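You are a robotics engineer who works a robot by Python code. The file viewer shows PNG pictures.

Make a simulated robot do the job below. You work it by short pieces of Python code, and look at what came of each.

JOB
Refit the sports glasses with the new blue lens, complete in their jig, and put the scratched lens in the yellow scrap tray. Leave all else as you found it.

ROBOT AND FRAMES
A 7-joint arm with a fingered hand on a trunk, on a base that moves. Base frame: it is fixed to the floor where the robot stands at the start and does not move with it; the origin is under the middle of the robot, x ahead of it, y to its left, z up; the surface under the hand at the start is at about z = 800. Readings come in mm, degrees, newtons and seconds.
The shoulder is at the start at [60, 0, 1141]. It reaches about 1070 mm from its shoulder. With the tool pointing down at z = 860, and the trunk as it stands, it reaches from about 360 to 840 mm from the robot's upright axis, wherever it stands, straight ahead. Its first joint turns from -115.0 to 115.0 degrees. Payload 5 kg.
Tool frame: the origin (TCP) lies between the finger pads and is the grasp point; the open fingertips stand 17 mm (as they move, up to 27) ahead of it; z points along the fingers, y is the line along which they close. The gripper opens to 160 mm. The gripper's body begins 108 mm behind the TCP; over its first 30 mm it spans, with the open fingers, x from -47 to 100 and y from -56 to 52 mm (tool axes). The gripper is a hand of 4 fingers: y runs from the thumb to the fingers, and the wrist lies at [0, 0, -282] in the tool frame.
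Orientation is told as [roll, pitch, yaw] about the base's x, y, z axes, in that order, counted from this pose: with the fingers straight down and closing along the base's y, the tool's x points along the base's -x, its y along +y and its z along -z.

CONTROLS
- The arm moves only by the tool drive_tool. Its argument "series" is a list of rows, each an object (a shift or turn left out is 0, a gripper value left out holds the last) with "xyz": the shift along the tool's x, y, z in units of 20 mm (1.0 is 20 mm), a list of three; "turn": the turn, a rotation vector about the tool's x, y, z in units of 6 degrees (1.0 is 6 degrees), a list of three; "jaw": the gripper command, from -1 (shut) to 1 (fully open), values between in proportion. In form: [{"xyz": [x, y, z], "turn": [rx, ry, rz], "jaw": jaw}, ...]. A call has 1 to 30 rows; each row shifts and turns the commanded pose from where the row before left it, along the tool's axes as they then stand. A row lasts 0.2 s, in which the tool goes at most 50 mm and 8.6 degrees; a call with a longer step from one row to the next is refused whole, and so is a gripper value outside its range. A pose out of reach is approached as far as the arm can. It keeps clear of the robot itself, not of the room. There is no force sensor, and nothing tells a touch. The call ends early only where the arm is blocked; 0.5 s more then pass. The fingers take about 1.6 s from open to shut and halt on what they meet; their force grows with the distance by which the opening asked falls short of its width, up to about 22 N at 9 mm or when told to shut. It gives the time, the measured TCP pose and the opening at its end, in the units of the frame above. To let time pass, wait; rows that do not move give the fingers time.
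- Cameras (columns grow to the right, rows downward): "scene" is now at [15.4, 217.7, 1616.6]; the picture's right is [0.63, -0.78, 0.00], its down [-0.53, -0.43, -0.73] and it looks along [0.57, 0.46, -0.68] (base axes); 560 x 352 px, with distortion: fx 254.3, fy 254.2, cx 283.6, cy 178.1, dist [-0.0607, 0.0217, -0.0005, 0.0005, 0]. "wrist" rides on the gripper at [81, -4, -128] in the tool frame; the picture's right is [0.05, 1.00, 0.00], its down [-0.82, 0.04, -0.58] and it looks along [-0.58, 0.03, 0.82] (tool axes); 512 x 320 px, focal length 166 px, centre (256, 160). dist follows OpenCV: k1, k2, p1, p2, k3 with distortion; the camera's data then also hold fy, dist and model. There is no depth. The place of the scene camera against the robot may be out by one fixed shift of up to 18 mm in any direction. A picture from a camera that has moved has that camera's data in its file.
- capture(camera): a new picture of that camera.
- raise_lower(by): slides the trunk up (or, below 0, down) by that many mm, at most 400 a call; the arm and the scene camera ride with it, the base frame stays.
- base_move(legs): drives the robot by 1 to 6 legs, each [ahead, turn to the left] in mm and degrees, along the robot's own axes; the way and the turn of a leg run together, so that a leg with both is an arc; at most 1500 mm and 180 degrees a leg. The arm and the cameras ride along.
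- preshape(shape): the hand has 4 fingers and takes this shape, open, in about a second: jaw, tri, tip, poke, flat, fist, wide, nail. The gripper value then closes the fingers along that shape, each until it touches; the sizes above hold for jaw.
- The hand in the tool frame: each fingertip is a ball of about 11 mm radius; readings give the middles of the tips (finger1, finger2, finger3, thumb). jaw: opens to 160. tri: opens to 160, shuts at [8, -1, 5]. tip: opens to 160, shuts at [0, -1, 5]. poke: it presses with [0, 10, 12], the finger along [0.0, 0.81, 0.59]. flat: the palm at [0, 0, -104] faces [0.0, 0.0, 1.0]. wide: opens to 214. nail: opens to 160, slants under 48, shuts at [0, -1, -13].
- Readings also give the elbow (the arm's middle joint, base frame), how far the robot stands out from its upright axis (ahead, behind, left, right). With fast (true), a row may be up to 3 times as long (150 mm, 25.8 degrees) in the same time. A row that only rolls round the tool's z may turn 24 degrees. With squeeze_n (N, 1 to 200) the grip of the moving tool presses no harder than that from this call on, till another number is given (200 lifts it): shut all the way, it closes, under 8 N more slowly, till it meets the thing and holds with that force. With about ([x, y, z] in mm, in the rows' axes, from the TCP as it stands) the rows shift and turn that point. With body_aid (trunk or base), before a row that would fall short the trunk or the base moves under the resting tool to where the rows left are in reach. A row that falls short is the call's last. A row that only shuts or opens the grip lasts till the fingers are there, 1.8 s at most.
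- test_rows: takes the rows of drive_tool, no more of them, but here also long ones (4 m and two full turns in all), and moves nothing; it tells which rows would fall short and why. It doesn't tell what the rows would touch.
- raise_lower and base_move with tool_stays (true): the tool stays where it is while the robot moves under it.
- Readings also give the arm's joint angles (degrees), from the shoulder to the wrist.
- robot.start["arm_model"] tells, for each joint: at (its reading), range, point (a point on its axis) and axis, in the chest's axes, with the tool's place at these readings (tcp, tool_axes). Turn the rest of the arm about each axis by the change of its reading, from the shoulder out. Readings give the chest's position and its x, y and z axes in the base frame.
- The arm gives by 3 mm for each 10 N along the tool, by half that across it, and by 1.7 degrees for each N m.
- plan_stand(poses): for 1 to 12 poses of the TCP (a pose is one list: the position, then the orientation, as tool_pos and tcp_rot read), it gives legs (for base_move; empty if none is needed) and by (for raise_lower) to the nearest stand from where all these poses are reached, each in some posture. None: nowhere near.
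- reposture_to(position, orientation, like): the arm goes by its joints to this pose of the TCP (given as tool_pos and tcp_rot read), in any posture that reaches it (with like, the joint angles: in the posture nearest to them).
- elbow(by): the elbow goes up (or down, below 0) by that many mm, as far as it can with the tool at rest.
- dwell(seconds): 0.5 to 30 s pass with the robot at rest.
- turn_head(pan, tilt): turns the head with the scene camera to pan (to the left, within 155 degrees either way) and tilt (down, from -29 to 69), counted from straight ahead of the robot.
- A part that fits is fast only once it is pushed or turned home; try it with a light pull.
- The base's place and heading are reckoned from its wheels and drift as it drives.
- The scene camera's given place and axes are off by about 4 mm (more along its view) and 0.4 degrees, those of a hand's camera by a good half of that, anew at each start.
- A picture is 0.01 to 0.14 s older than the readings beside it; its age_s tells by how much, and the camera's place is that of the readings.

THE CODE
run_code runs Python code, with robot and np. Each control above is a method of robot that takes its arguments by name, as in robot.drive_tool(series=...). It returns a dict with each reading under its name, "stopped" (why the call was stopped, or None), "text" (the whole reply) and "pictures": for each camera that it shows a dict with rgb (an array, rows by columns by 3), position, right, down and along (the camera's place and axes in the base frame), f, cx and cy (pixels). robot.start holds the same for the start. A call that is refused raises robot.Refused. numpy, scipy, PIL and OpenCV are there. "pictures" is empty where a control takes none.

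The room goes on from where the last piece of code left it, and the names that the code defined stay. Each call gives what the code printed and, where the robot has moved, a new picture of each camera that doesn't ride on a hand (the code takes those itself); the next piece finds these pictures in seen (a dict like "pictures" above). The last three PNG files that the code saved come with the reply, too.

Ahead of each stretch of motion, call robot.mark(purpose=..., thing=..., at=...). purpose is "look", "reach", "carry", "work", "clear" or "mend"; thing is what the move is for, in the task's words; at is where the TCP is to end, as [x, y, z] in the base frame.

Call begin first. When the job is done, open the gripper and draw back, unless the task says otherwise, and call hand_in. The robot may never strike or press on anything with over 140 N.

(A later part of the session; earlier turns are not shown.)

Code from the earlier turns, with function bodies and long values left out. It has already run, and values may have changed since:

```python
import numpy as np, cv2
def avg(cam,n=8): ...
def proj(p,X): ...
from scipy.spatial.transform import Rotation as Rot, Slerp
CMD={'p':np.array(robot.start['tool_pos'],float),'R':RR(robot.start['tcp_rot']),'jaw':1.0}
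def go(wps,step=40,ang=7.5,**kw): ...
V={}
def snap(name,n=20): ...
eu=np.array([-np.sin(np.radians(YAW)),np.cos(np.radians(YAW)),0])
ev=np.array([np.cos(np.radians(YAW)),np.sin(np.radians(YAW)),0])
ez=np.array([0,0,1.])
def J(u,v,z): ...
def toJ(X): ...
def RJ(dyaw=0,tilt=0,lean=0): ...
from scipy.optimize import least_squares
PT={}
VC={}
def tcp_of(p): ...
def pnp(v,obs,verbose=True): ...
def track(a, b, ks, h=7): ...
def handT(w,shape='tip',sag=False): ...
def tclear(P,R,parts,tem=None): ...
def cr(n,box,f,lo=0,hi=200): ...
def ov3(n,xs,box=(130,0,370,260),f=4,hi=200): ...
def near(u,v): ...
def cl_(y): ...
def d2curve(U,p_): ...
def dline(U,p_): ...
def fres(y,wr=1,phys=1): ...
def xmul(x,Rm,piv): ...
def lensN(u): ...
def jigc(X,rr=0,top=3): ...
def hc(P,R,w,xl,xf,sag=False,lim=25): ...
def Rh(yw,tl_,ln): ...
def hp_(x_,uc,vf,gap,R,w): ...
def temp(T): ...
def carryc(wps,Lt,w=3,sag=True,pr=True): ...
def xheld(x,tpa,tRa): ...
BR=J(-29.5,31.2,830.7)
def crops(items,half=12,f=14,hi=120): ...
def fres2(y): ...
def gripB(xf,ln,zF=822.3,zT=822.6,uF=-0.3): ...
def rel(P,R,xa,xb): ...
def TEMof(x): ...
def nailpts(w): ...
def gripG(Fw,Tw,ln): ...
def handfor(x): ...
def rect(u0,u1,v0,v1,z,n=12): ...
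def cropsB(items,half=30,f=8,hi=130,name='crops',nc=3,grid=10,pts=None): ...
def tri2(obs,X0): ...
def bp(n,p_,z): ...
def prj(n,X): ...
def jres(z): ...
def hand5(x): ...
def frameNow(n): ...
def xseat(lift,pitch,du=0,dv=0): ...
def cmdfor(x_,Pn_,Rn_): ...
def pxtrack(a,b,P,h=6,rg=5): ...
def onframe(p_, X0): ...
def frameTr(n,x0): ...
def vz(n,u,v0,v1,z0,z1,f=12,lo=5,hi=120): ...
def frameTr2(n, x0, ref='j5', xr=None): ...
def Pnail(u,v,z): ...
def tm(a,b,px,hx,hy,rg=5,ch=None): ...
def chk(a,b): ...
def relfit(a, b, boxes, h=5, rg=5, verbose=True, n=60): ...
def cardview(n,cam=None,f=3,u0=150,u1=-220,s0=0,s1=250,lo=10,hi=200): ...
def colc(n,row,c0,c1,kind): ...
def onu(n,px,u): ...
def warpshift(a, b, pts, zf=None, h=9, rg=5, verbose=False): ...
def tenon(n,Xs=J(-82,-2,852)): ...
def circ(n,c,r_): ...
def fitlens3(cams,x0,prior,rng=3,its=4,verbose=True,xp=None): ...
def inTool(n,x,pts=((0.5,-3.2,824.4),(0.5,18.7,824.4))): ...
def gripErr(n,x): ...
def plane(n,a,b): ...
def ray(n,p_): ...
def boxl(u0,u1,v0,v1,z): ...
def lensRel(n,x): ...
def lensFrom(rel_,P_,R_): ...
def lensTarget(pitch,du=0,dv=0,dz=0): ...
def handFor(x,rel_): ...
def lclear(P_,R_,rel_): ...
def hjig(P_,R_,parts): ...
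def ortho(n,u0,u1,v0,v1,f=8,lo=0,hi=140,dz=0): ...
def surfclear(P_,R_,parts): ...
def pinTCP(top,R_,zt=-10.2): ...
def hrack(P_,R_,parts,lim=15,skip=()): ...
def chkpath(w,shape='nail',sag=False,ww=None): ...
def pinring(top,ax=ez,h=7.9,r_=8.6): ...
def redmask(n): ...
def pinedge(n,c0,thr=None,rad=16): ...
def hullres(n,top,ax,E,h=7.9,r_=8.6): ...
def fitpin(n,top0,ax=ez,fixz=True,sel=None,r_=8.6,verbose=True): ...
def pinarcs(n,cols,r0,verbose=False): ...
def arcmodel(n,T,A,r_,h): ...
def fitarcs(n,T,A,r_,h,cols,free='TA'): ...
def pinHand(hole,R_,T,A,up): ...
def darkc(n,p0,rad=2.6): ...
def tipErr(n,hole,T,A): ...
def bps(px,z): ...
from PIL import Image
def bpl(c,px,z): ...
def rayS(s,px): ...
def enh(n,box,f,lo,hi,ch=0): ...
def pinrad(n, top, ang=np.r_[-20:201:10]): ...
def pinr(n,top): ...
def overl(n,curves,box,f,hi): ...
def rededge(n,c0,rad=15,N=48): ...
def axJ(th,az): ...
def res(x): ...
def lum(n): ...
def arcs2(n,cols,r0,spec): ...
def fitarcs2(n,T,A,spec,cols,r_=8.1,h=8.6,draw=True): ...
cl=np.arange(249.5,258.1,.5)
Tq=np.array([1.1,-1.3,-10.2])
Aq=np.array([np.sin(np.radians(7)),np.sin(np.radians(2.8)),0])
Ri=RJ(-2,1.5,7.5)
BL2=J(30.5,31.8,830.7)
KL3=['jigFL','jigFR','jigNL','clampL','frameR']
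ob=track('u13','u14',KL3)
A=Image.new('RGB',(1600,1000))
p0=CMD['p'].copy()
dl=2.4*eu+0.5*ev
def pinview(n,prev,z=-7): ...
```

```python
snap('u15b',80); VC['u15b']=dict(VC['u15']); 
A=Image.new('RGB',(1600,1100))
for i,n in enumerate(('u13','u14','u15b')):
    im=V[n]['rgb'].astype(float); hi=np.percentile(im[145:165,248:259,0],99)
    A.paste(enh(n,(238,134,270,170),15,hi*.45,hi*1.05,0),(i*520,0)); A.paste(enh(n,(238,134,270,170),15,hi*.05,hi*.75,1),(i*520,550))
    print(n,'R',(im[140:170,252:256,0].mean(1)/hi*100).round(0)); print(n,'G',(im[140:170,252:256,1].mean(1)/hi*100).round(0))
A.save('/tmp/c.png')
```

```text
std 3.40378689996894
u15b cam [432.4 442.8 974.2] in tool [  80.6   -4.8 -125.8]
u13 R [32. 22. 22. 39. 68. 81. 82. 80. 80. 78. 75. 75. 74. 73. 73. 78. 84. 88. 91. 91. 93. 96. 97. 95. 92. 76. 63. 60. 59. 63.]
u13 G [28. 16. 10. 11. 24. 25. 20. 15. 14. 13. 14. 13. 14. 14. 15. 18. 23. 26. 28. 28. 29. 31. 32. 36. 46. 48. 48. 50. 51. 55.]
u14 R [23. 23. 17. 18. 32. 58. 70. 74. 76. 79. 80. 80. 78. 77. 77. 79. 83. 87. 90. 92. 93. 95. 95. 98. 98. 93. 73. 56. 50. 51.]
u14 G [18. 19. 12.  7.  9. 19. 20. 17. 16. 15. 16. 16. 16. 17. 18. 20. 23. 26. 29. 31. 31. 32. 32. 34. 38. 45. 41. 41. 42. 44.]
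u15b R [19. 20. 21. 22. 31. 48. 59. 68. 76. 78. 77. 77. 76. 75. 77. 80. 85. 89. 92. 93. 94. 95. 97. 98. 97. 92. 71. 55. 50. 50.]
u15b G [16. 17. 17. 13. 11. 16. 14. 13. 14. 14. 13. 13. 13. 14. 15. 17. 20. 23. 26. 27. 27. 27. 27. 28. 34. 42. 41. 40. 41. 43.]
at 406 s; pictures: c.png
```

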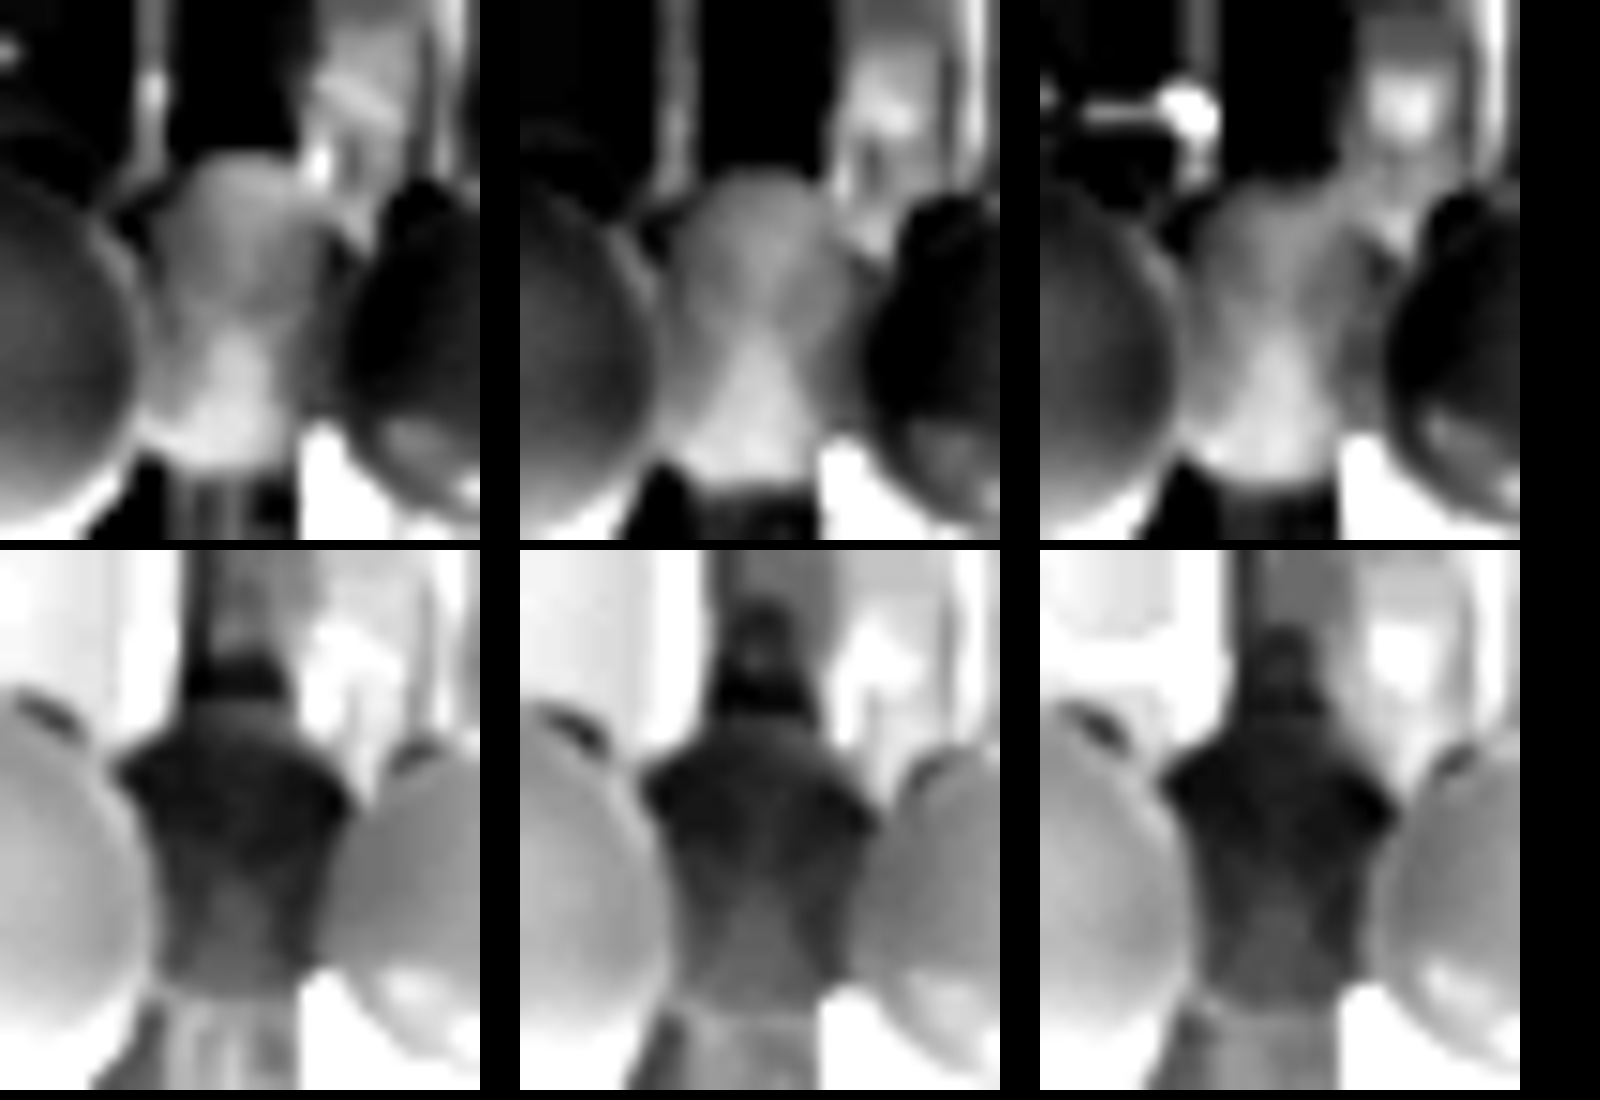

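```python
p0=CMD['p'].copy(); dl=1.3*eu+1.7*ev
robot.mark(purpose='work',thing='red pin',at=[float(a) for a in p0+dl])
r=go([(p0+2*ez,Ri,None),(p0+2.3*ez+.35*dl,Ri,None),(p0+2.0*ez+.7*dl,Ri,None),(p0+1.5*ez+dl,Ri,None),(p0+0*ez+dl,Ri,None)])
BL2=J(30.5,31.4,830.7)
pinview('u16','u15',-7.5)
```

```text
t 406.9 pos [451.6, 383.2, 837.9] rot [1.6, 7.2, -79.8] w 9.8 stop None | cmd [454.  380.2 831.1] [  1.5   7.5 -79.8]
  tips [[31.0, 95.4, 5.1], [0.2, 12.8, -11.8], [-29.6, 93.9, 4.1], [-0.1, -20.0, -13.8]] q [-38.4, 37.9, 3.8, 107.8, -2.5, 34.1, 17.1] chest [0.1, -1.2, 1137.2]
std 2.8973176888088554
u16 cam [433.7 443.5 974.1] in tool [  79.1   -3.4 -127.4]
u16 tcp [ 32.8  33.5 837.5] act-cmd [ 2.1 -0.6  6.4] rms 0.09
['jigFL', 'jigFR', 'jigNL', 'clampL', 'frameR']
u16 [-28.9  32.4 839. ] r 8.67 dist 185.0 in tool [-60.9   1.1  -9.3]
T [-2.28 -2.03 -7.5 ]
u16 tip - hole [-0.78 -0.57 -0.44] axis [-0.006  0.02   1.   ]
at 407 s; pictures: scene, c.png
```

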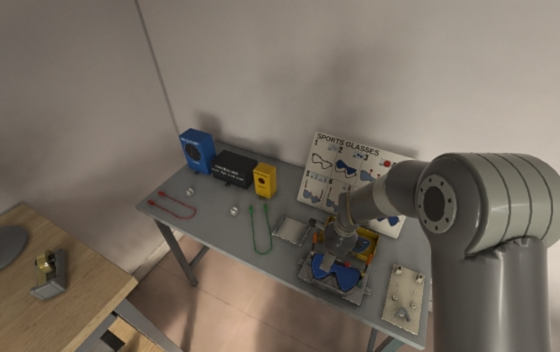

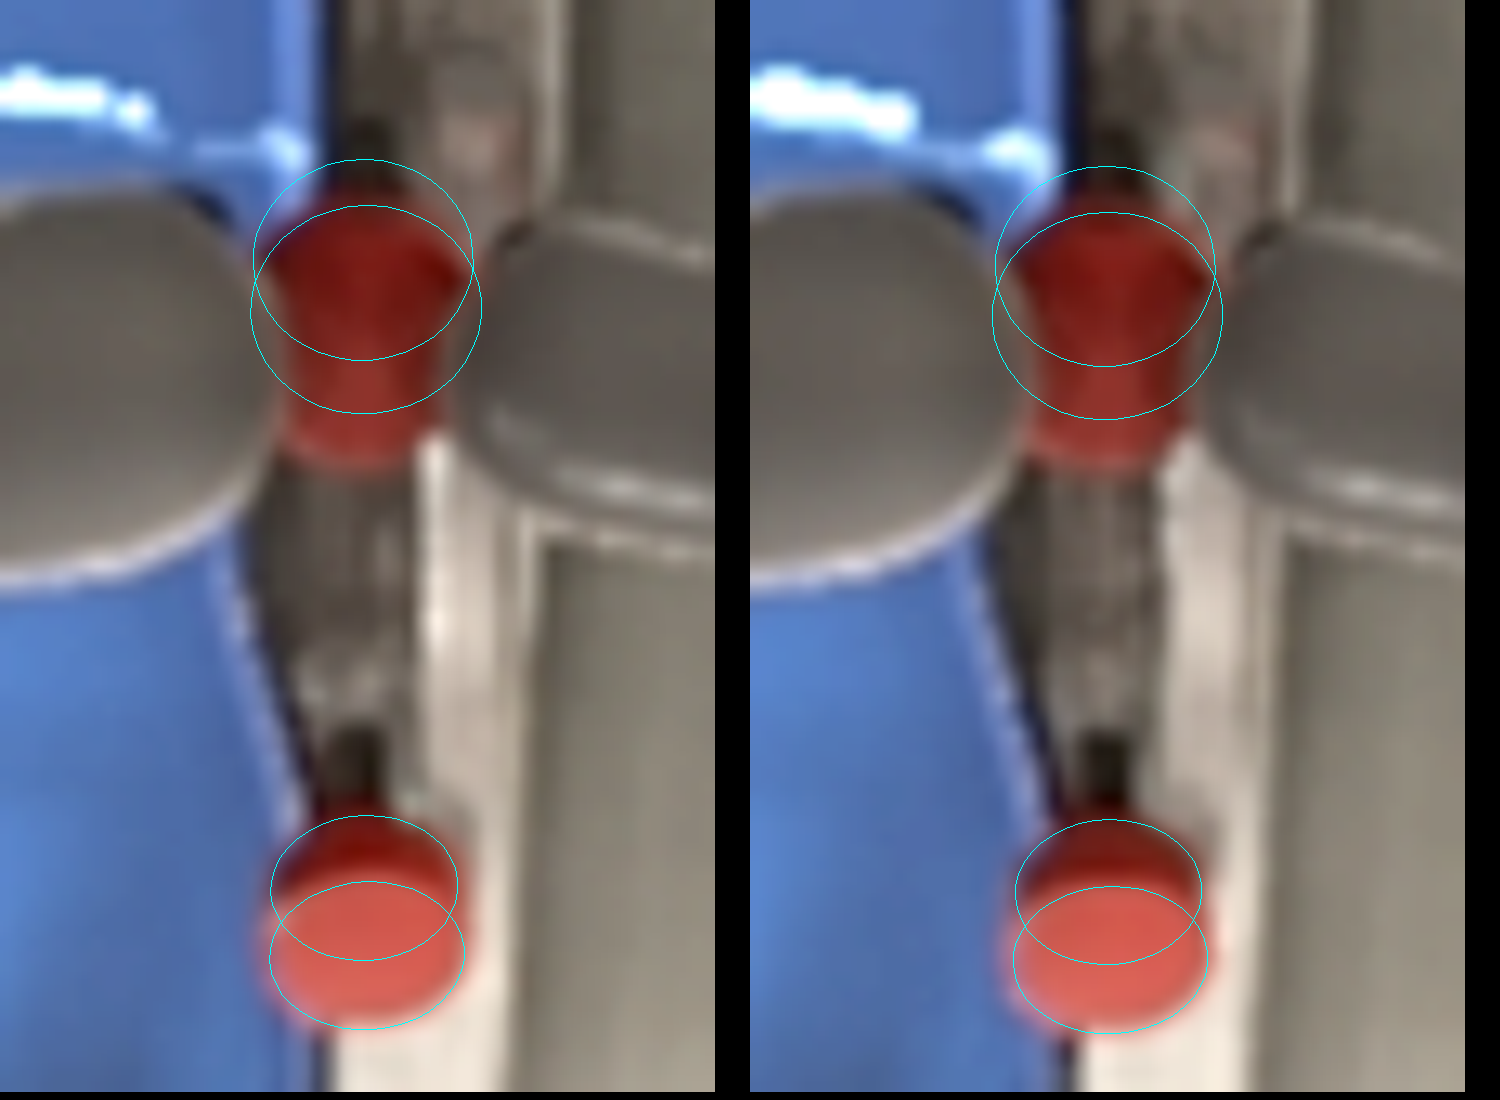

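```python
def Tfit(n,z,A_,spec=[('C',1),('L',-1),('C',-1)]):
    T_=np.array([(z+10.2)*-.68+.5,-1.6,z])
    for it in range(4):
        E=arcs2(n,cl,arcmodel(n,T_,A_,8.1,8.6),spec)
        s=least_squares(lambda y:np.concatenate([m(e[:,0])-e[:,1] for m,e in list(zip(arcmodel(n,T_+[y[0],y[1],0],A_,8.3,8.6),E))[::2]]),[0,0],loss='soft_l1',f_scale=.2); T_=T_+[s.x[0],s.x[1],0]
    return T_,np.mean(E[2][:,1]-E[0][:,1])
for n in ('b3','b11','b14','b2','b10','b13'):
    if n not in VC: continue
    VCn=VC[n]; ob=track('u13',n,['jigFL','jigFR','jigNL','clampL']); old=toJ(tcp_of(VC[n])[0]); P_,R_=pnp(n,ob); z=((J(30.5,31.4,839)-P_)@R_)[2]; A_=ez@R_
    T_,ext=Tfit(n,z,A_); print('  ',n,'old tcp',old.round(1),T_.round(1),'top at',toJ(P_+R_@T_).round(2),'extent',ext.round(2),'dist',np.linalg.norm(P_+R_@T_-VC[n]['position']).round(0)); VC[n]=VCn
for n in ('b15','b5','b7','u12','u13','u14','u16'):
    P_,R_=tcp_of(VC[n]); T_,ext=Tfit(n,-9,ez@R_); print(n,T_.round(1),ext.round(2))
for n in ['a6','a7','a8','a9','a10','a11','a12','a13','b16','b17','b18','q5','q6','q7','q8','q9','q10']:
    P_,R_=tcp_of(VC[n]) if n in VC else (V[n]['tp'],0); print(n,toJ(P_).round(1),'cmd',toJ(V[n]['cp']).round(1))
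s=avg('scene',20); Image.fromarray(s['rgb'][235:295,305:375]).resize((1120,960),Image.BICUBIC).point(lambda v:min(255,int(v*1.6))).save('/tmp/s.png')
```

```text
b3 tcp [ 31.6  32.8 829.5] act-cmd [ 0.   0.8 -0.7] rms 0.08
   b3 old tcp [ 31.5  32.7 829.5] [ 0.3 -1.6 -9.5] top at [ 30.68  31.16 839.02] extent 20.55 dist 144.0
b11 tcp [ 30.9  33.  831. ] act-cmd [ 0.   2.4 -0.6] rms 0.08
   b11 old tcp [ 30.8  32.8 831. ] [ 1.2 -1.8 -8. ] top at [ 31.12  31.25 839.08] extent 20.53 dist 145.0
b14 tcp [ 30.7  33.  827.4] act-cmd [ 0.4  1.6 -0.4] rms 0.09
   b14 old tcp [ 30.7  32.9 827.3] [  1.8  -1.7 -11.5] top at [ 30.96  31.64 839.05] extent 21.14 dist 141.0
b2 tcp [ 29.9  29.9 830. ] act-cmd [-0.2 -0.8 -0.9] rms 0.07
   b2 old tcp [ 29.9  29.8 829.9] [ 1.2  1.8 -8.9] top at [ 30.05  31.7  838.95] extent 18.5 dist 144.0
b10 tcp [ 31.2  32.9 831.7] act-cmd [0.3 2.3 0.1] rms 0.07
   b10 old tcp [ 31.   32.8 831.6] [ 0.8 -0.9 -7.3] top at [ 31.    32.02 839.06] extent 19.94 dist 145.0
b13 tcp [ 31.2  32.9 827.4] act-cmd [ 0.9  1.5 -0.4] rms 0.14
   b13 old tcp [ 31.1  32.9 827.3] [  1.7  -0.9 -11.6] top at [ 31.37  32.38 839.08] extent 20.7 dist 141.0
b15 [ 0.8 -1.4 -9. ] 21.65
b5 [ 2.3 -1.9 -9. ] 20.45
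b7 [ 2.3 -1.9 -9. ] 20.42
u12 [ 0.2 -2.7 -9. ] 20.02
u13 [ 0.3 -2.1 -9. ] 20.39
u14 [-0.9 -1.6 -9. ] 20.66
u16 [-1.2 -2.3 -9. ] 19.56
a6 [-251.7    6.7  848.3] cmd [-254.2    8.5  847.4]
a7 [-254.2    8.1  824.5] cmd [-255.9    6.7  824.4]
a8 [-254.4    6.8  823.7] cmd [-255.1    4.3  824.4]
a9 [-253.6    4.6  819.8] cmd [-254.4    3.5  818.4]
a10 [-253.6    5.   818.5] cmd [-254.4    4.4  815.4]
a11 [-253.2    7.4  818. ] cmd [-254.4    6.2  816.4]
a12 [-253.5    7.2  815.1] cmd [-254.4    5.8  813.4]
a13 [-253.4    7.4  813.6] cmd [-254.4    5.6  811.2]
b16 [-198.3    1.6  833.7] cmd [-198.8    1.3  832. ]
b17 [-196.3    2.2  819.9] cmd [-197.8    0.8  818.5]
b18 [-197.2    1.7  811. ] cmd [-199.6   -0.2  810.2]
q5 [-30.8  32.  847.5] cmd [-30.5  32.3 846.6]
q6 [-30.7  33.6 836.7] cmd [-30.4  33.  835.6]
q7 [-30.   33.1 831.4] cmd [-30.4  32.3 829.6]
q8 [-29.4  33.  828.8] cmd [-30.7  32.3 821.6]
q9 [-30.1  33.1 829.8] cmd [-30.7  32.3 830.6]
q10 [-30.4  33.2 832.5] cmd [-30.7  32.3 833.2]
std 0.7592780475529688
at 407 s; pictures: s.png
```

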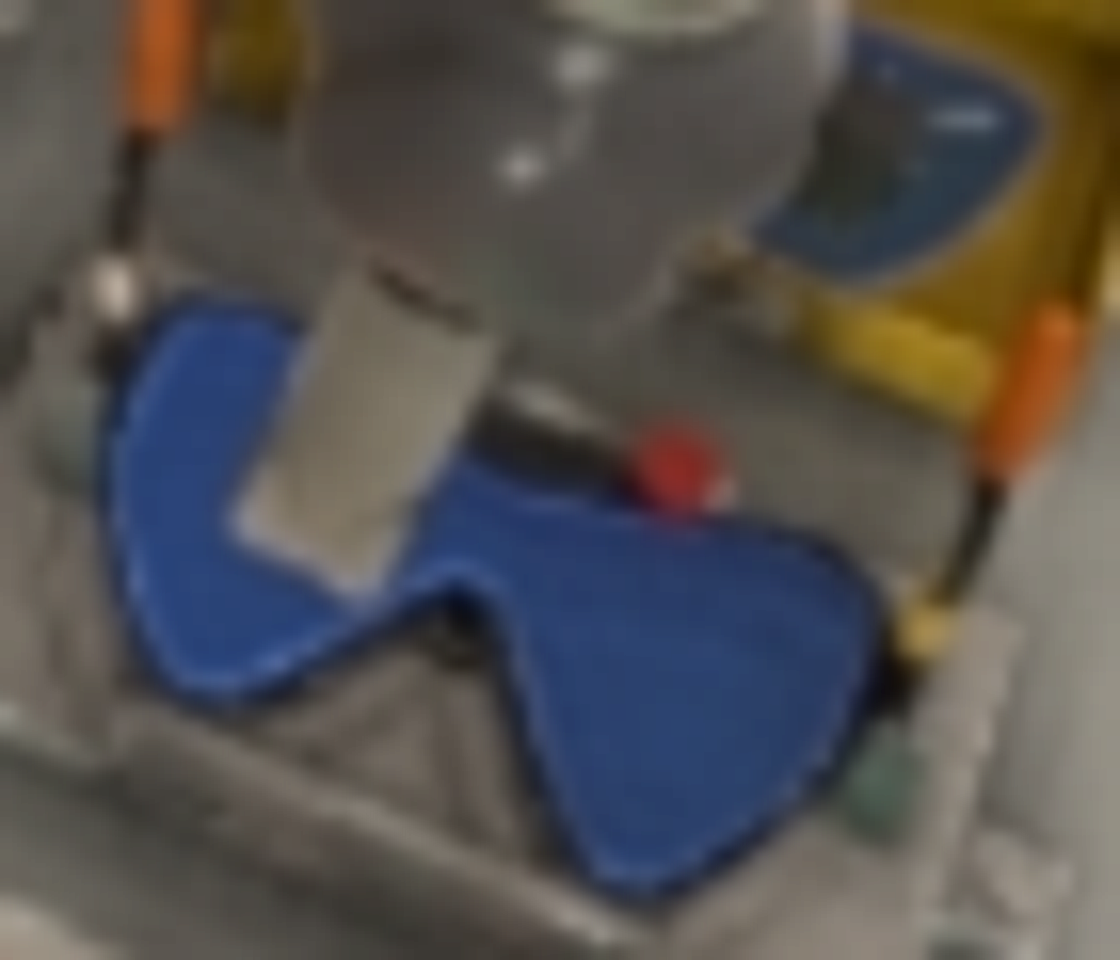

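```python
import matplotlib; matplotlib.use('Agg'); import matplotlib.pyplot as plt
fig,ax=plt.subplots(2,4,figsize=(18,10))
for a,n in zip(ax.ravel(),('u7','u9','u10','u11','u12','b3','b14','b15')):
    im=V[n]['rgb'].astype(float); y=np.arange(138,172); xc={'u7':252}.get(n,254)
    L=((im@[.3,.59,.11])/255)**2.2
    p_=L[138:172,xc-1:xc+2].mean(1); a.plot(y,p_/np.median(p_[12:24]),'k.-'); 
    C=(im[...,0]-im[...,1])[138:172,xc-1:xc+2].mean(1); a.plot(y,C/C.max()*3,'r.-'); a.set_title(n); a.grid(); a.set_ylim(0,min(9,max(3.2,(p_/np.median(p_[12:24])).max()*1.05))); a.set_xticks(range(138,172,3))
plt.tight_layout(); plt.savefig('/tmp/c.png',dpi=90)
```

```text
Traceback (most recent call last):
  File "code408", line 1, in <module>
    import matplotlib; matplotlib.use('Agg'); import matplotlib.pyplot as plt
    ^^^^^^^^^^^^^^^^^
ModuleNotFoundError: No module named 'matplotlib'
at 407 s; pictures: none, as the robot has not moved
```

```python
print('row',np.arange(140,170))
for n in ('u7','u9','u10','u11','u12','b3','b14','b15'):
    im=V[n]['rgb'].astype(float); xc={'u7':252}.get(n,254)
    L=((im@[.3,.59,.11])/255)**2.2; p_=L[140:170,xc-1:xc+2].mean(1)
    print(n.ljust(3),(p_/np.median(p_[10:22])*100).round().astype(int))
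def rows3(n,T_,A_,r_=8.1,h=8.6): return [round(float(m(254.)),2) for m in arcmodel(n,T_,A_,r_,h)]
for le in (4,7,10,13,16):
    A_=np.array([np.sin(np.radians(le)),0.04,-np.cos(np.radians(le))]); e=rows3('u11',np.array([-1,-1.6,-7]),A_); print(le,e,np.diff(e).round(2))
```

```text
row [140 141 142 143 144 145 146 147 148 149 150 151 152 153 154 155 156 157 158 159 160 161 162 163 164 165 166 167 168 169]
u7  [158  88  62  46  15   8   9  18  48  74  79  83  86  93  96 100 100 100 104 112 121 126 128 151 386 786 846 835 859 889]
u9  [2869 2803 2774 2709 1945  624  205  185  114   74   70   66   61   60   67   87  113  142  162  172  173  174  180  168  798 2788 3742 3743 3675 3709]
u10 [789 788 795 832 855 773 637 338  93  43  45  48  47  48  60  82 118 155 189 213 254 297 321 400 611 646 568 572 575 584]
u11 [ 378  370  310  458  777  863  721  366  100   54   57   59   56   55   61   82  118  150  174  191  224  262  288  352  670  916  894  893  965 1322]
u12 [179 176 111  82 130 134 114  85  74  70  68  70  67  60  58  81 119 134 144 155 167 180 168 207 316 259 217 248 306 368]
b3  [ 54  73 103 112  60  36  45  58  68  72  71  73  73  75  81  93 107 122 134 137 147 151 159 162 197 246 250 228 226 239]
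b14 [ 50  68  86  74  44  35  44  58  70  75  74  76  79  84  87  96 104 116 125 125 128 134 136 136 150 176 184 167 153 158]
b15 [ 89  49  29  53  70  67  68  75  78  78  77  79  81  85  87  96 104 112 118 122 130 137 142 149 174 177 146 130 137 153]
4 [143.62, 147.97, 163.79] [ 4.35 15.82]
7 [143.88, 147.76, 164.03] [ 3.88 16.27]
10 [144.18, 147.57, 164.26] [ 3.39 16.69]
13 [144.5, 147.41, 164.46] [ 2.91 17.05]
16 [144.86, 147.27, 164.64] [ 2.41 17.37]
at 407 s; pictures: none, as the robot has not moved
```

```python
def Aof(x,y): a=np.array([np.sin(np.radians(x)),np.sin(np.radians(y)),0]); a[2]=-np.sqrt(1-a@a); return a
Aq=Aof(10.8,2.3); BL2=J(30.9,31.4,830.7)
T_,ext=Tfit('u16',-8.0,Aq); print(T_); e=tipErr('u16',BL2,T_,Aq)
T13,ext=Tfit('u13',-7.0,Aq); print(T13); tipErr('u13',BL2,T13,Aq)
Ri=RJ(-2,1.5,11); Tq=np.array([-1.2,-1.9,-7.2])
Pt=BL2+6*ez-Ri@(Tq-14.3*Aq); print('tcp wanted',toJ(Pt).round(1),tclear(Pt-10*ez,Ri,handT(8,'nail',True)),tclear(Pt,Ri,handT(8,'nail',True)))
Pc=Pt-(3.0*eu+0.8*ev+3.2*ez); print('cmd',toJ(Pc).round(1),'now',toJ(CMD['p']).round(1))
R_now=CMD['R']; p0=CMD['p'].copy(); mid=Slerp([0,1],Rot.from_matrix([R_now,Ri]))(.5).as_matrix()
robot.mark(purpose='mend',thing='red pin',at=[float(a) for a in Pc])
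r=go([(p0+5*ez-.5*ev,R_now,None),(p0+9*ez-.8*ev,R_now,None),((p0+Pc)/2+6*ez,mid,None),(Pc,Ri,None)])
def pinview(n,prev,z=-7):
    snap(n,40); ob=track(prev,n,KL3); P_,R_=pnp(n,ob); print(list(ob)); pinr(n,J(-29.5,31.2,839))
    T_,ext=Tfit(n,z,Aq); print('T',T_.round(2),'extent',ext.round(2)); tipErr(n,BL2,T_,Aq)
    A=Image.new('RGB',(1500,1100))
    for i,m in enumerate((prev,n)):
        A.paste(overl(m,pinring(BL2+8.4*ez,ez,8.4,8.1)+pinring(BR+8.4*ez+.5*ev+.5*eu,ez,8.4,8.1),(226,130,281,214),13,110),(i*750,0))
    A.save('/tmp/c.png')
pinview('u17','u13',-7.2)
```

```text
[-1.58678444 -2.07026702 -8.        ]
u16 tip - hole [-1.51 -0.51  0.17] axis [0.061 0.014 0.998]
[-0.68207657 -1.82278982 -7.        ]
u13 tip - hole [-3.07 -0.52  1.28] axis [0.06  0.013 0.998]
tcp wanted [ 33.3  33.8 844.2] {'cam': 10.7, 'rod': 17.3, 'body': 14.7, 'thumb': 30.4, 'f2': 53.5, 'f1': 64.1, 'f3': 74.9} {'cam': 10.9, 'rod': 20.5, 'body': 14.7, 'thumb': 30.4, 'f2': 53.5, 'f1': 64.1, 'f3': 74.9}
cmd [ 30.3  33.  841. ] now [ 30.7  34.  831.1]
t 408.2 pos [452.6, 383.8, 843.3] rot [1.8, 11.1, -79.7] w 8.0 stop None | cmd [453.  379.6 841. ] [  1.5  11.  -79.7]
  tips [[30.1, 94.3, 5.7], [0.4, 12.8, -11.1], [-29.7, 94.9, 4.4], [0.0, -19.5, -13.6]] q [-33.5, 36.8, 7.8, 109.9, 1.1, 31.2, 13.6] chest [-0.8, 0.7, 1137.7]
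std 3.134898100088387
u17 cam [433.4 435.  984.6] in tool [  80.    -5.7 -128.5]
u17 tcp [ 33.8  33.5 842.5] act-cmd [3.5 0.5 1.5] rms 0.18
['jigFL', 'jigFR', 'frameR']
u17 [-29.   32.3 839. ] r 8.92 dist 187.0 in tool [-62.3   0.9  -8.7]
T [-0.74 -1.86 -7.2 ] extent 20.23
u17 tip - hole [ 0.95 -0.22  4.35] axis [-0.006  0.009  1.   ]
at 408 s; pictures: scene, c.png
```

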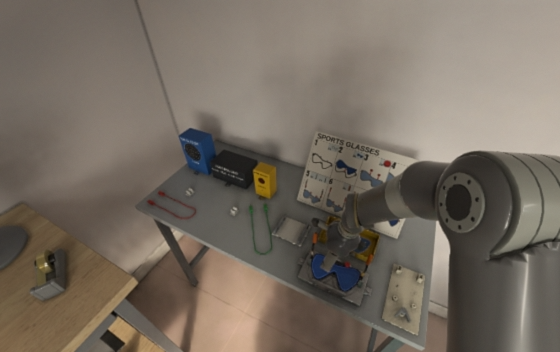

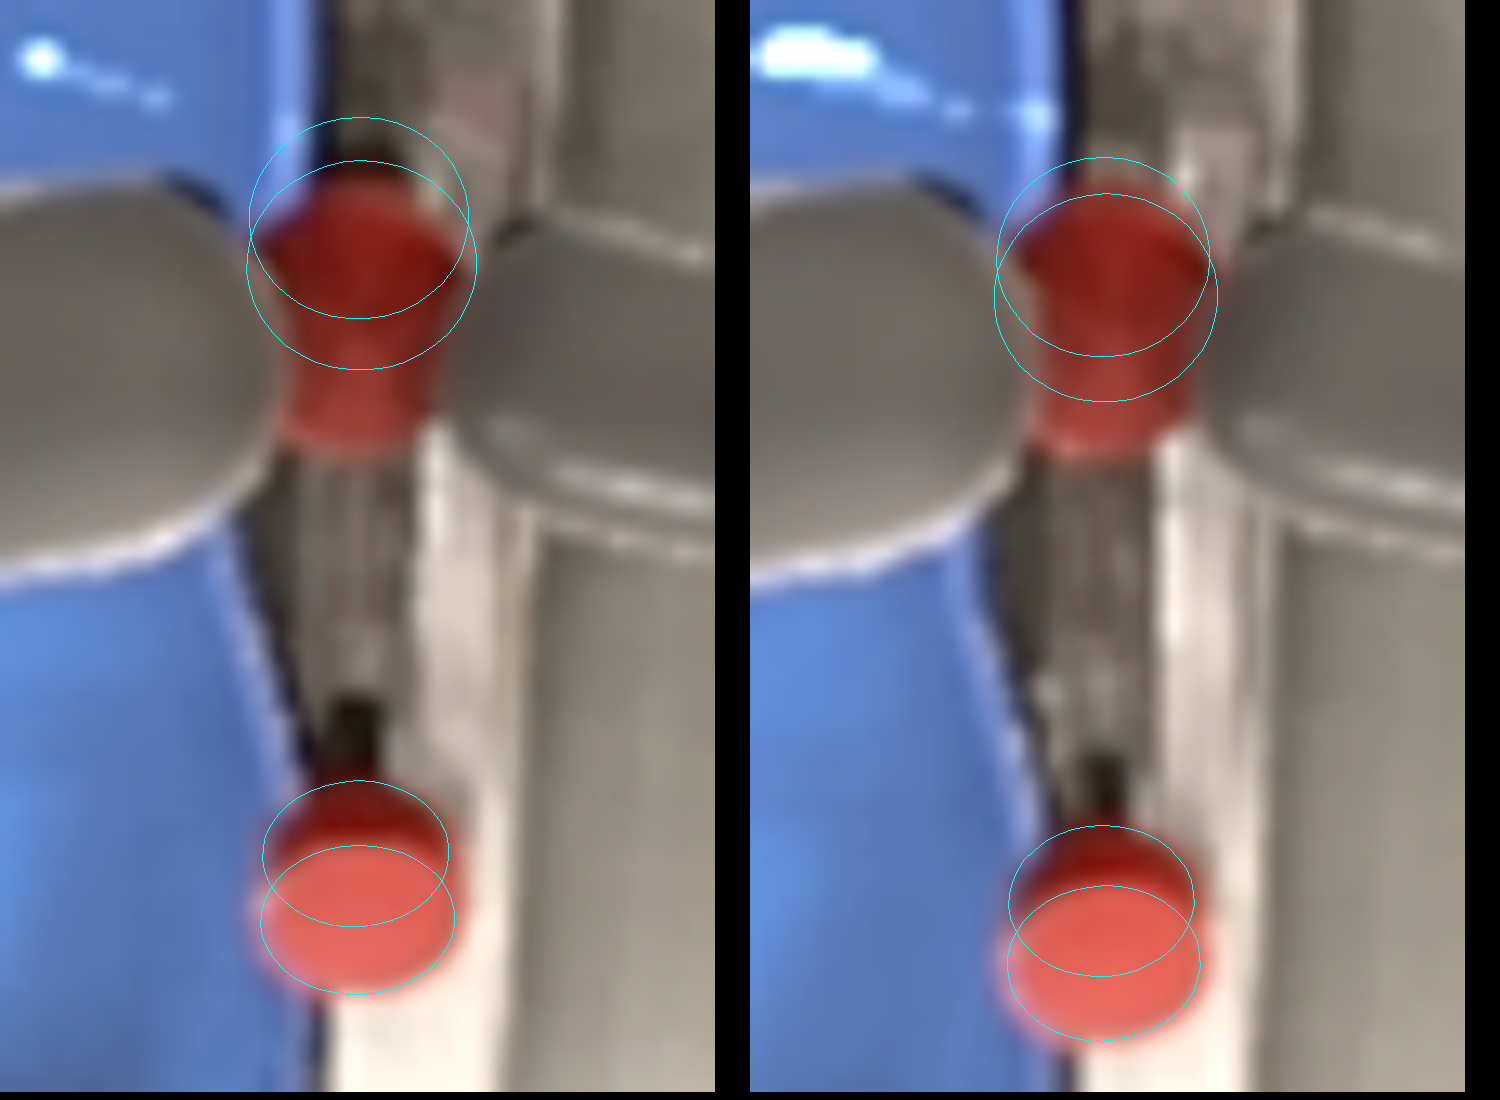

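```python
p0=CMD['p'].copy(); dl=-0.5*eu+0.4*ev
robot.mark(purpose='work',thing='red pin',at=[float(a) for a in p0+dl-8*ez])
r=go([(p0+dl-2.5*ez,Ri,None),(p0+dl-4.5*ez,Ri,None),(p0+dl-6.3*ez,Ri,None),(p0+dl-8*ez,Ri,None)])
pinview('u18','u17',-7.5)
```

```text
t 409.4 pos [453.5, 381.2, 835.3] rot [1.8, 11.0, -79.6] w 8.1 stop None | cmd [453.5 379.2 833. ] [  1.5  11.  -79.7]
  tips [[30.1, 94.3, 5.7], [0.4, 12.8, -11.1], [-29.8, 94.9, 4.7], [-0.5, -18.5, -13.7]] q [-33.3, 37.8, 7.9, 109.8, 1.3, 30.2, 13.5] chest [-0.9, 0.6, 1137.8]
std 3.532607230167157
u18 cam [435.2 435.4 975.9] in tool [  82.4   -4.2 -127.4]
u18 tcp [ 33.4  33.7 834.3] act-cmd [3.6 0.3 1.3] rms 0.29
['jigFL', 'jigFR', 'jigNL', 'clampL', 'frameR']
u18 [-29.2  31.7 839. ] r 8.81 dist 180.0 in tool [-60.6   0.2 -16.7]
T [-0.8  -1.75 -7.5 ] extent 20.06
u18 tip - hole [ 0.4   0.12 -3.55] axis [-0.006  0.011  1.   ]
at 409 s; pictures: scene, c.png
```

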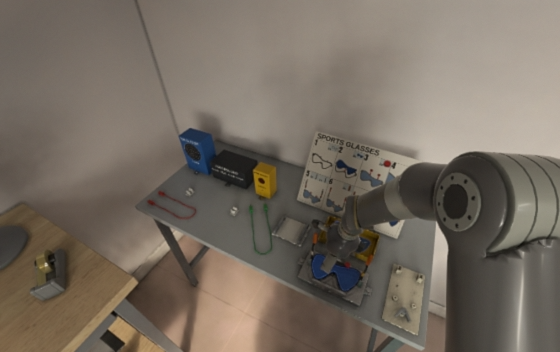

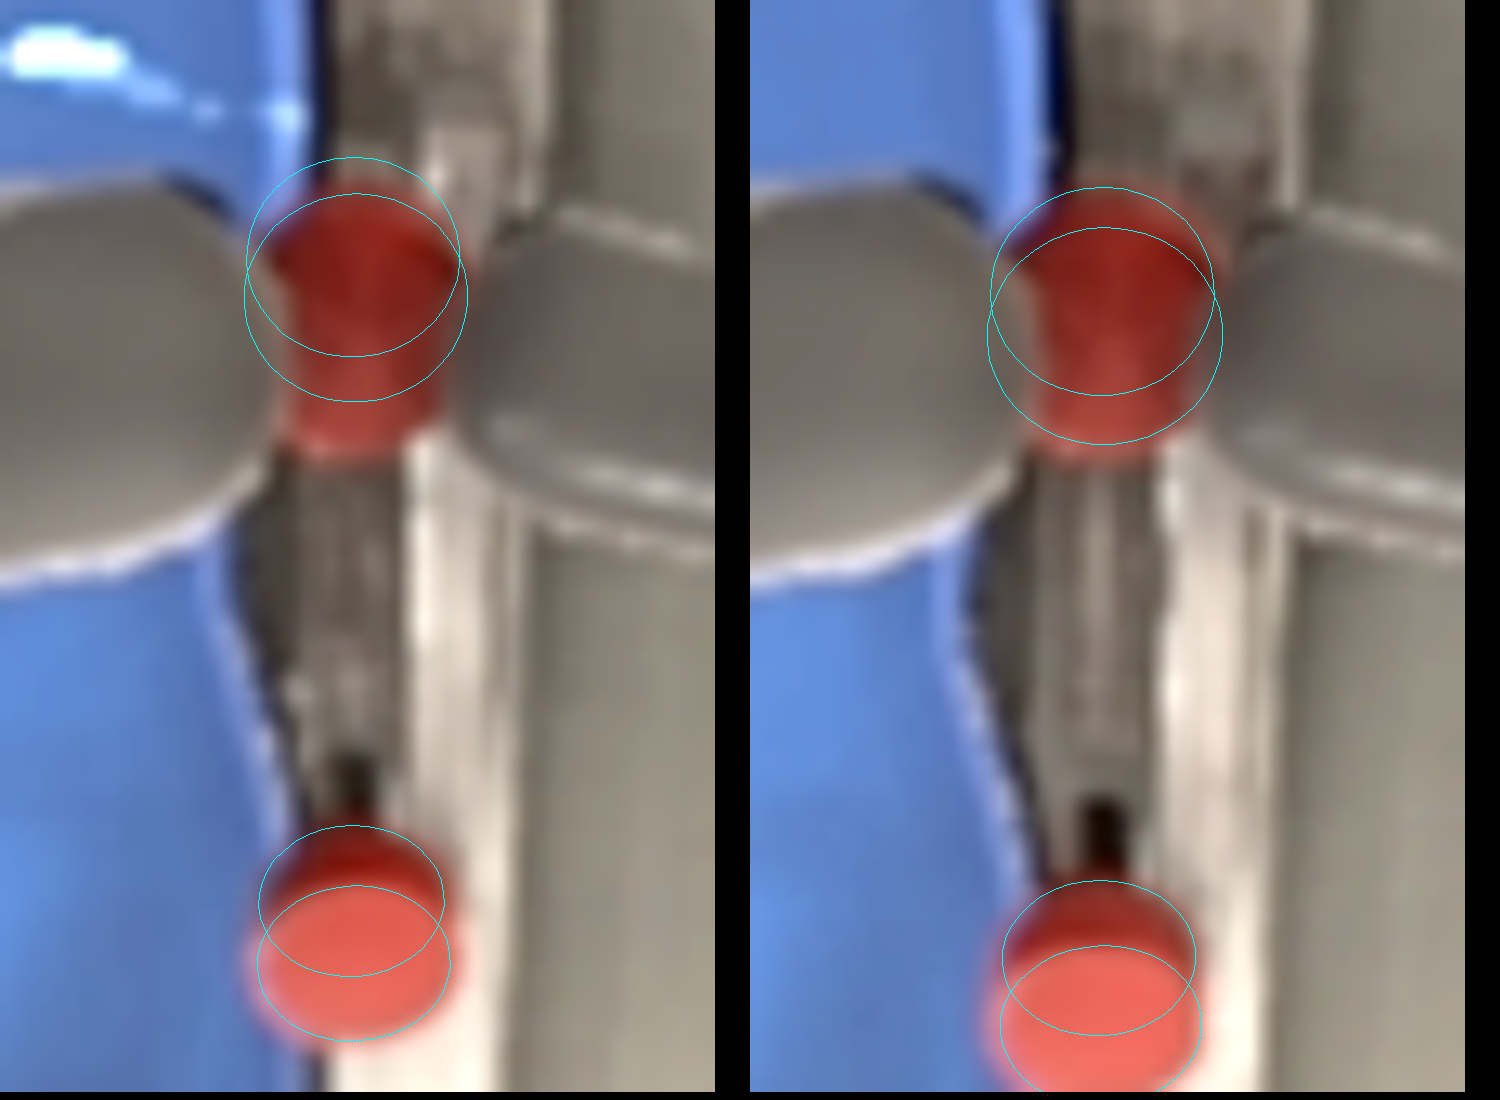

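```python
p0=CMD['p'].copy()
robot.mark(purpose='work',thing='red pin',at=[float(a) for a in p0-10.3*ez])
r=go([(p0-2.5*ez,Ri,None),(p0-5*ez,Ri,None),(p0-7.7*ez,Ri,None),(p0-10.3*ez,Ri,None)],squeeze_n=200)
snap('u19',40); ob=track('u18','u19',KL3); P_,R_=pnp('u19',ob); print(list(ob)); pinr('u19',J(-29.5,31.2,839))
for zt in (839,841):
    z=((J(30.9,31.4,zt)-P_)@R_)[2]; T_,ext=Tfit('u19',z,ez@R_); print(zt,T_.round(1),'top at',toJ(P_+R_@T_).round(2),ext.round(2))
A=Image.new('RGB',(1500,1100))
for i,m in enumerate(('u18','u19')): A.paste(overl(m,pinring(BL2+8.3*ez,ez,8.4,8.1)+pinring(BR+8.3*ez+.5*ev+.5*eu,ez,8.4,8.1),(226,136,281,220),13,110),(i*750,0))
A.save('/tmp/c.png')
```

```text
t 410.5 pos [452.3, 383.4, 833.3] rot [1.9, 11.2, -79.7] w 9.4 stop None | cmd [453.5 379.2 822.7] [  1.5  11.  -79.7]
  tips [[30.7, 95.3, 3.9], [-0.1, 12.9, -12.3], [-29.8, 94.9, 4.7], [0.0, -20.4, -13.2]] q [-33.3, 38.2, 7.8, 109.6, 1.4, 29.9, 13.6] chest [0.0, -0.5, 1138.6]
std 3.0626384763976042
u19 cam [434.1 436.1 973.4] in tool [  81.3   -4.3 -126.9]
u19 tcp [ 33.8  33.8 832.5] act-cmd [3.9 0.4 9.8] rms 0.19
['jigFL', 'jigFR', 'jigNL', 'clampL', 'frameR']
u19 [-28.8  31.7 839. ] r 8.92 dist 179.0 in tool [-60.1   0.2 -18.5]
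839 [-2.2 -1.7 -7. ] top at [ 30.31  31.76 838.9 ] 20.11
841 [-0.9 -1.9 -9. ] top at [ 31.26  31.52 841.08] 20.11
at 411 s; pictures: scene, c.png
```

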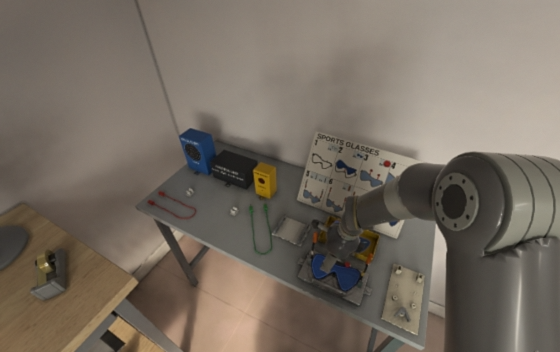

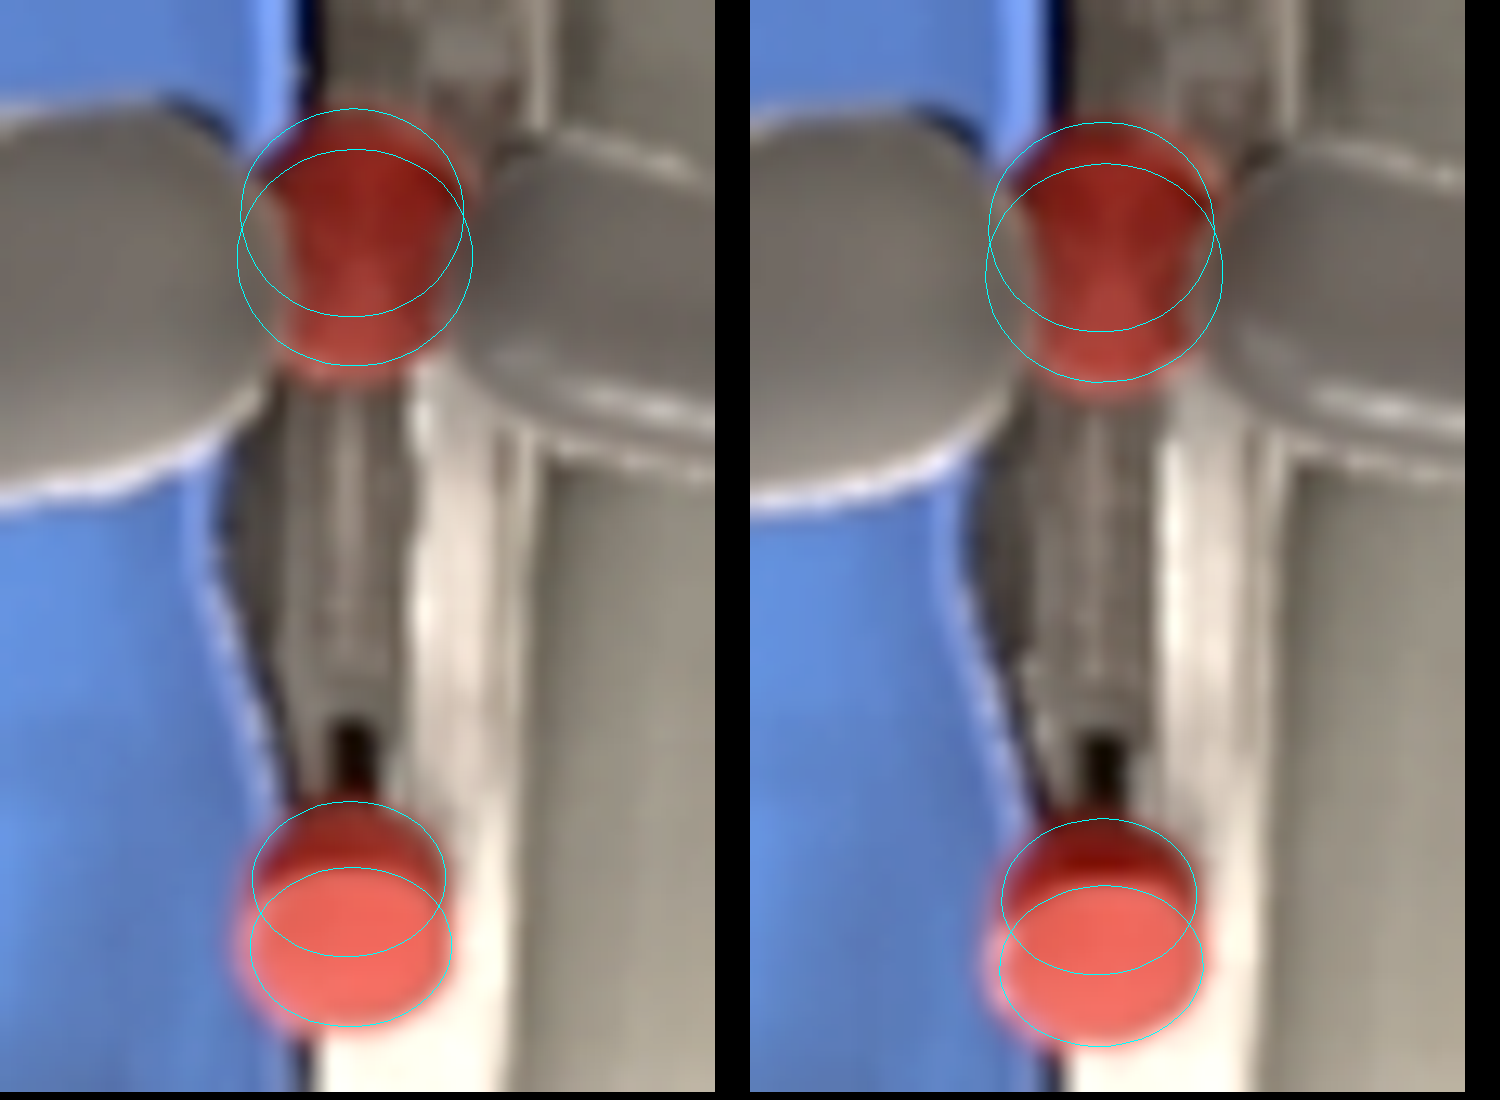

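```python
p0=CMD['p'].copy()
robot.mark(purpose='work',thing='red pin',at=[float(a) for a in p0+12.3*ez])
r=go([(p0+5*ez,Ri,None),(p0+8.5*ez,Ri,None),(p0+10.5*ez,Ri,None),(p0+12.3*ez,Ri,None)])
snap('u20',40); ob=track('u18','u20',['jigFL','jigFR','jigNL','clampL']); P_,R_=pnp('u20',ob); print(list(ob)); pinr('u20',J(-29.5,31.2,839))
def shifts(a,b,ks):
    ob=track(a,b,ks,5); return {k:(np.array(v)-proj(VC[b],PT[k])[0]).round(2).tolist() for k,v in ob.items()}
PT['frL']=J(76,19,845); PT['hingeL']=J(82,-2,850); PT['lensFL']=J(55,26,836)
print(shifts('u18','u19',['pinR2','frameR','frL','hingeL','lensFL'])); print(shifts('u18','u20',['pinR2','frameR','frL','hingeL','lensFL']))
A=Image.new('RGB',(1600,1100))
for i,m in enumerate(('u18','u20')): A.paste(overl(m,pinring(BL2+8.3*ez,ez,8.4,8.1)+pinring(BR+8.3*ez+.5*ev+.5*eu,ez,8.4,8.1),(180,70,310,250),6,130),(i*800,0))
A.save('/tmp/c.png')
```

```text
t 411.8 pos [451.6, 383.8, 836.6] rot [1.8, 11.1, -79.7] w 6.1 stop None | cmd [453.5 379.2 835. ] [  1.5  11.  -79.7]
  tips [[30.7, 95.3, 3.9], [0.0, 13.6, -11.2], [-30.0, 93.6, 4.4], [0.1, -18.4, -12.3]] q [-33.3, 37.5, 7.9, 109.9, 1.3, 30.3, 13.6] chest [0.2, 0.8, 1138.5]
std 3.130317325664622
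u20 cam [434.  435.5 977.2] in tool [  80.1   -4.1 -127.8]
u20 tcp [ 33.4  33.2 835.6] act-cmd [ 3.6 -0.1  0.6] rms 0.2
['jigFL', 'jigFR', 'jigNL', 'clampL']
u20 [-29.4  31.7 839. ] r 9.0 dist 182.0 in tool [-61.    0.7 -15.4]
{'pinR2': [-0.55, -0.21], 'frameR': [0.26, 0.08], 'frL': [-0.08, -0.77], 'hingeL': [1.75, -0.67], 'lensFL': [0.05, -0.38]}
{'pinR2': [-1.0, 0.76], 'frameR': [-0.21, 0.13], 'frL': [0.03, 0.32], 'hingeL': [-0.64, 0.65], 'lensFL': [-0.3, -0.44]}
at 412 s; pictures: scene, c.png
```

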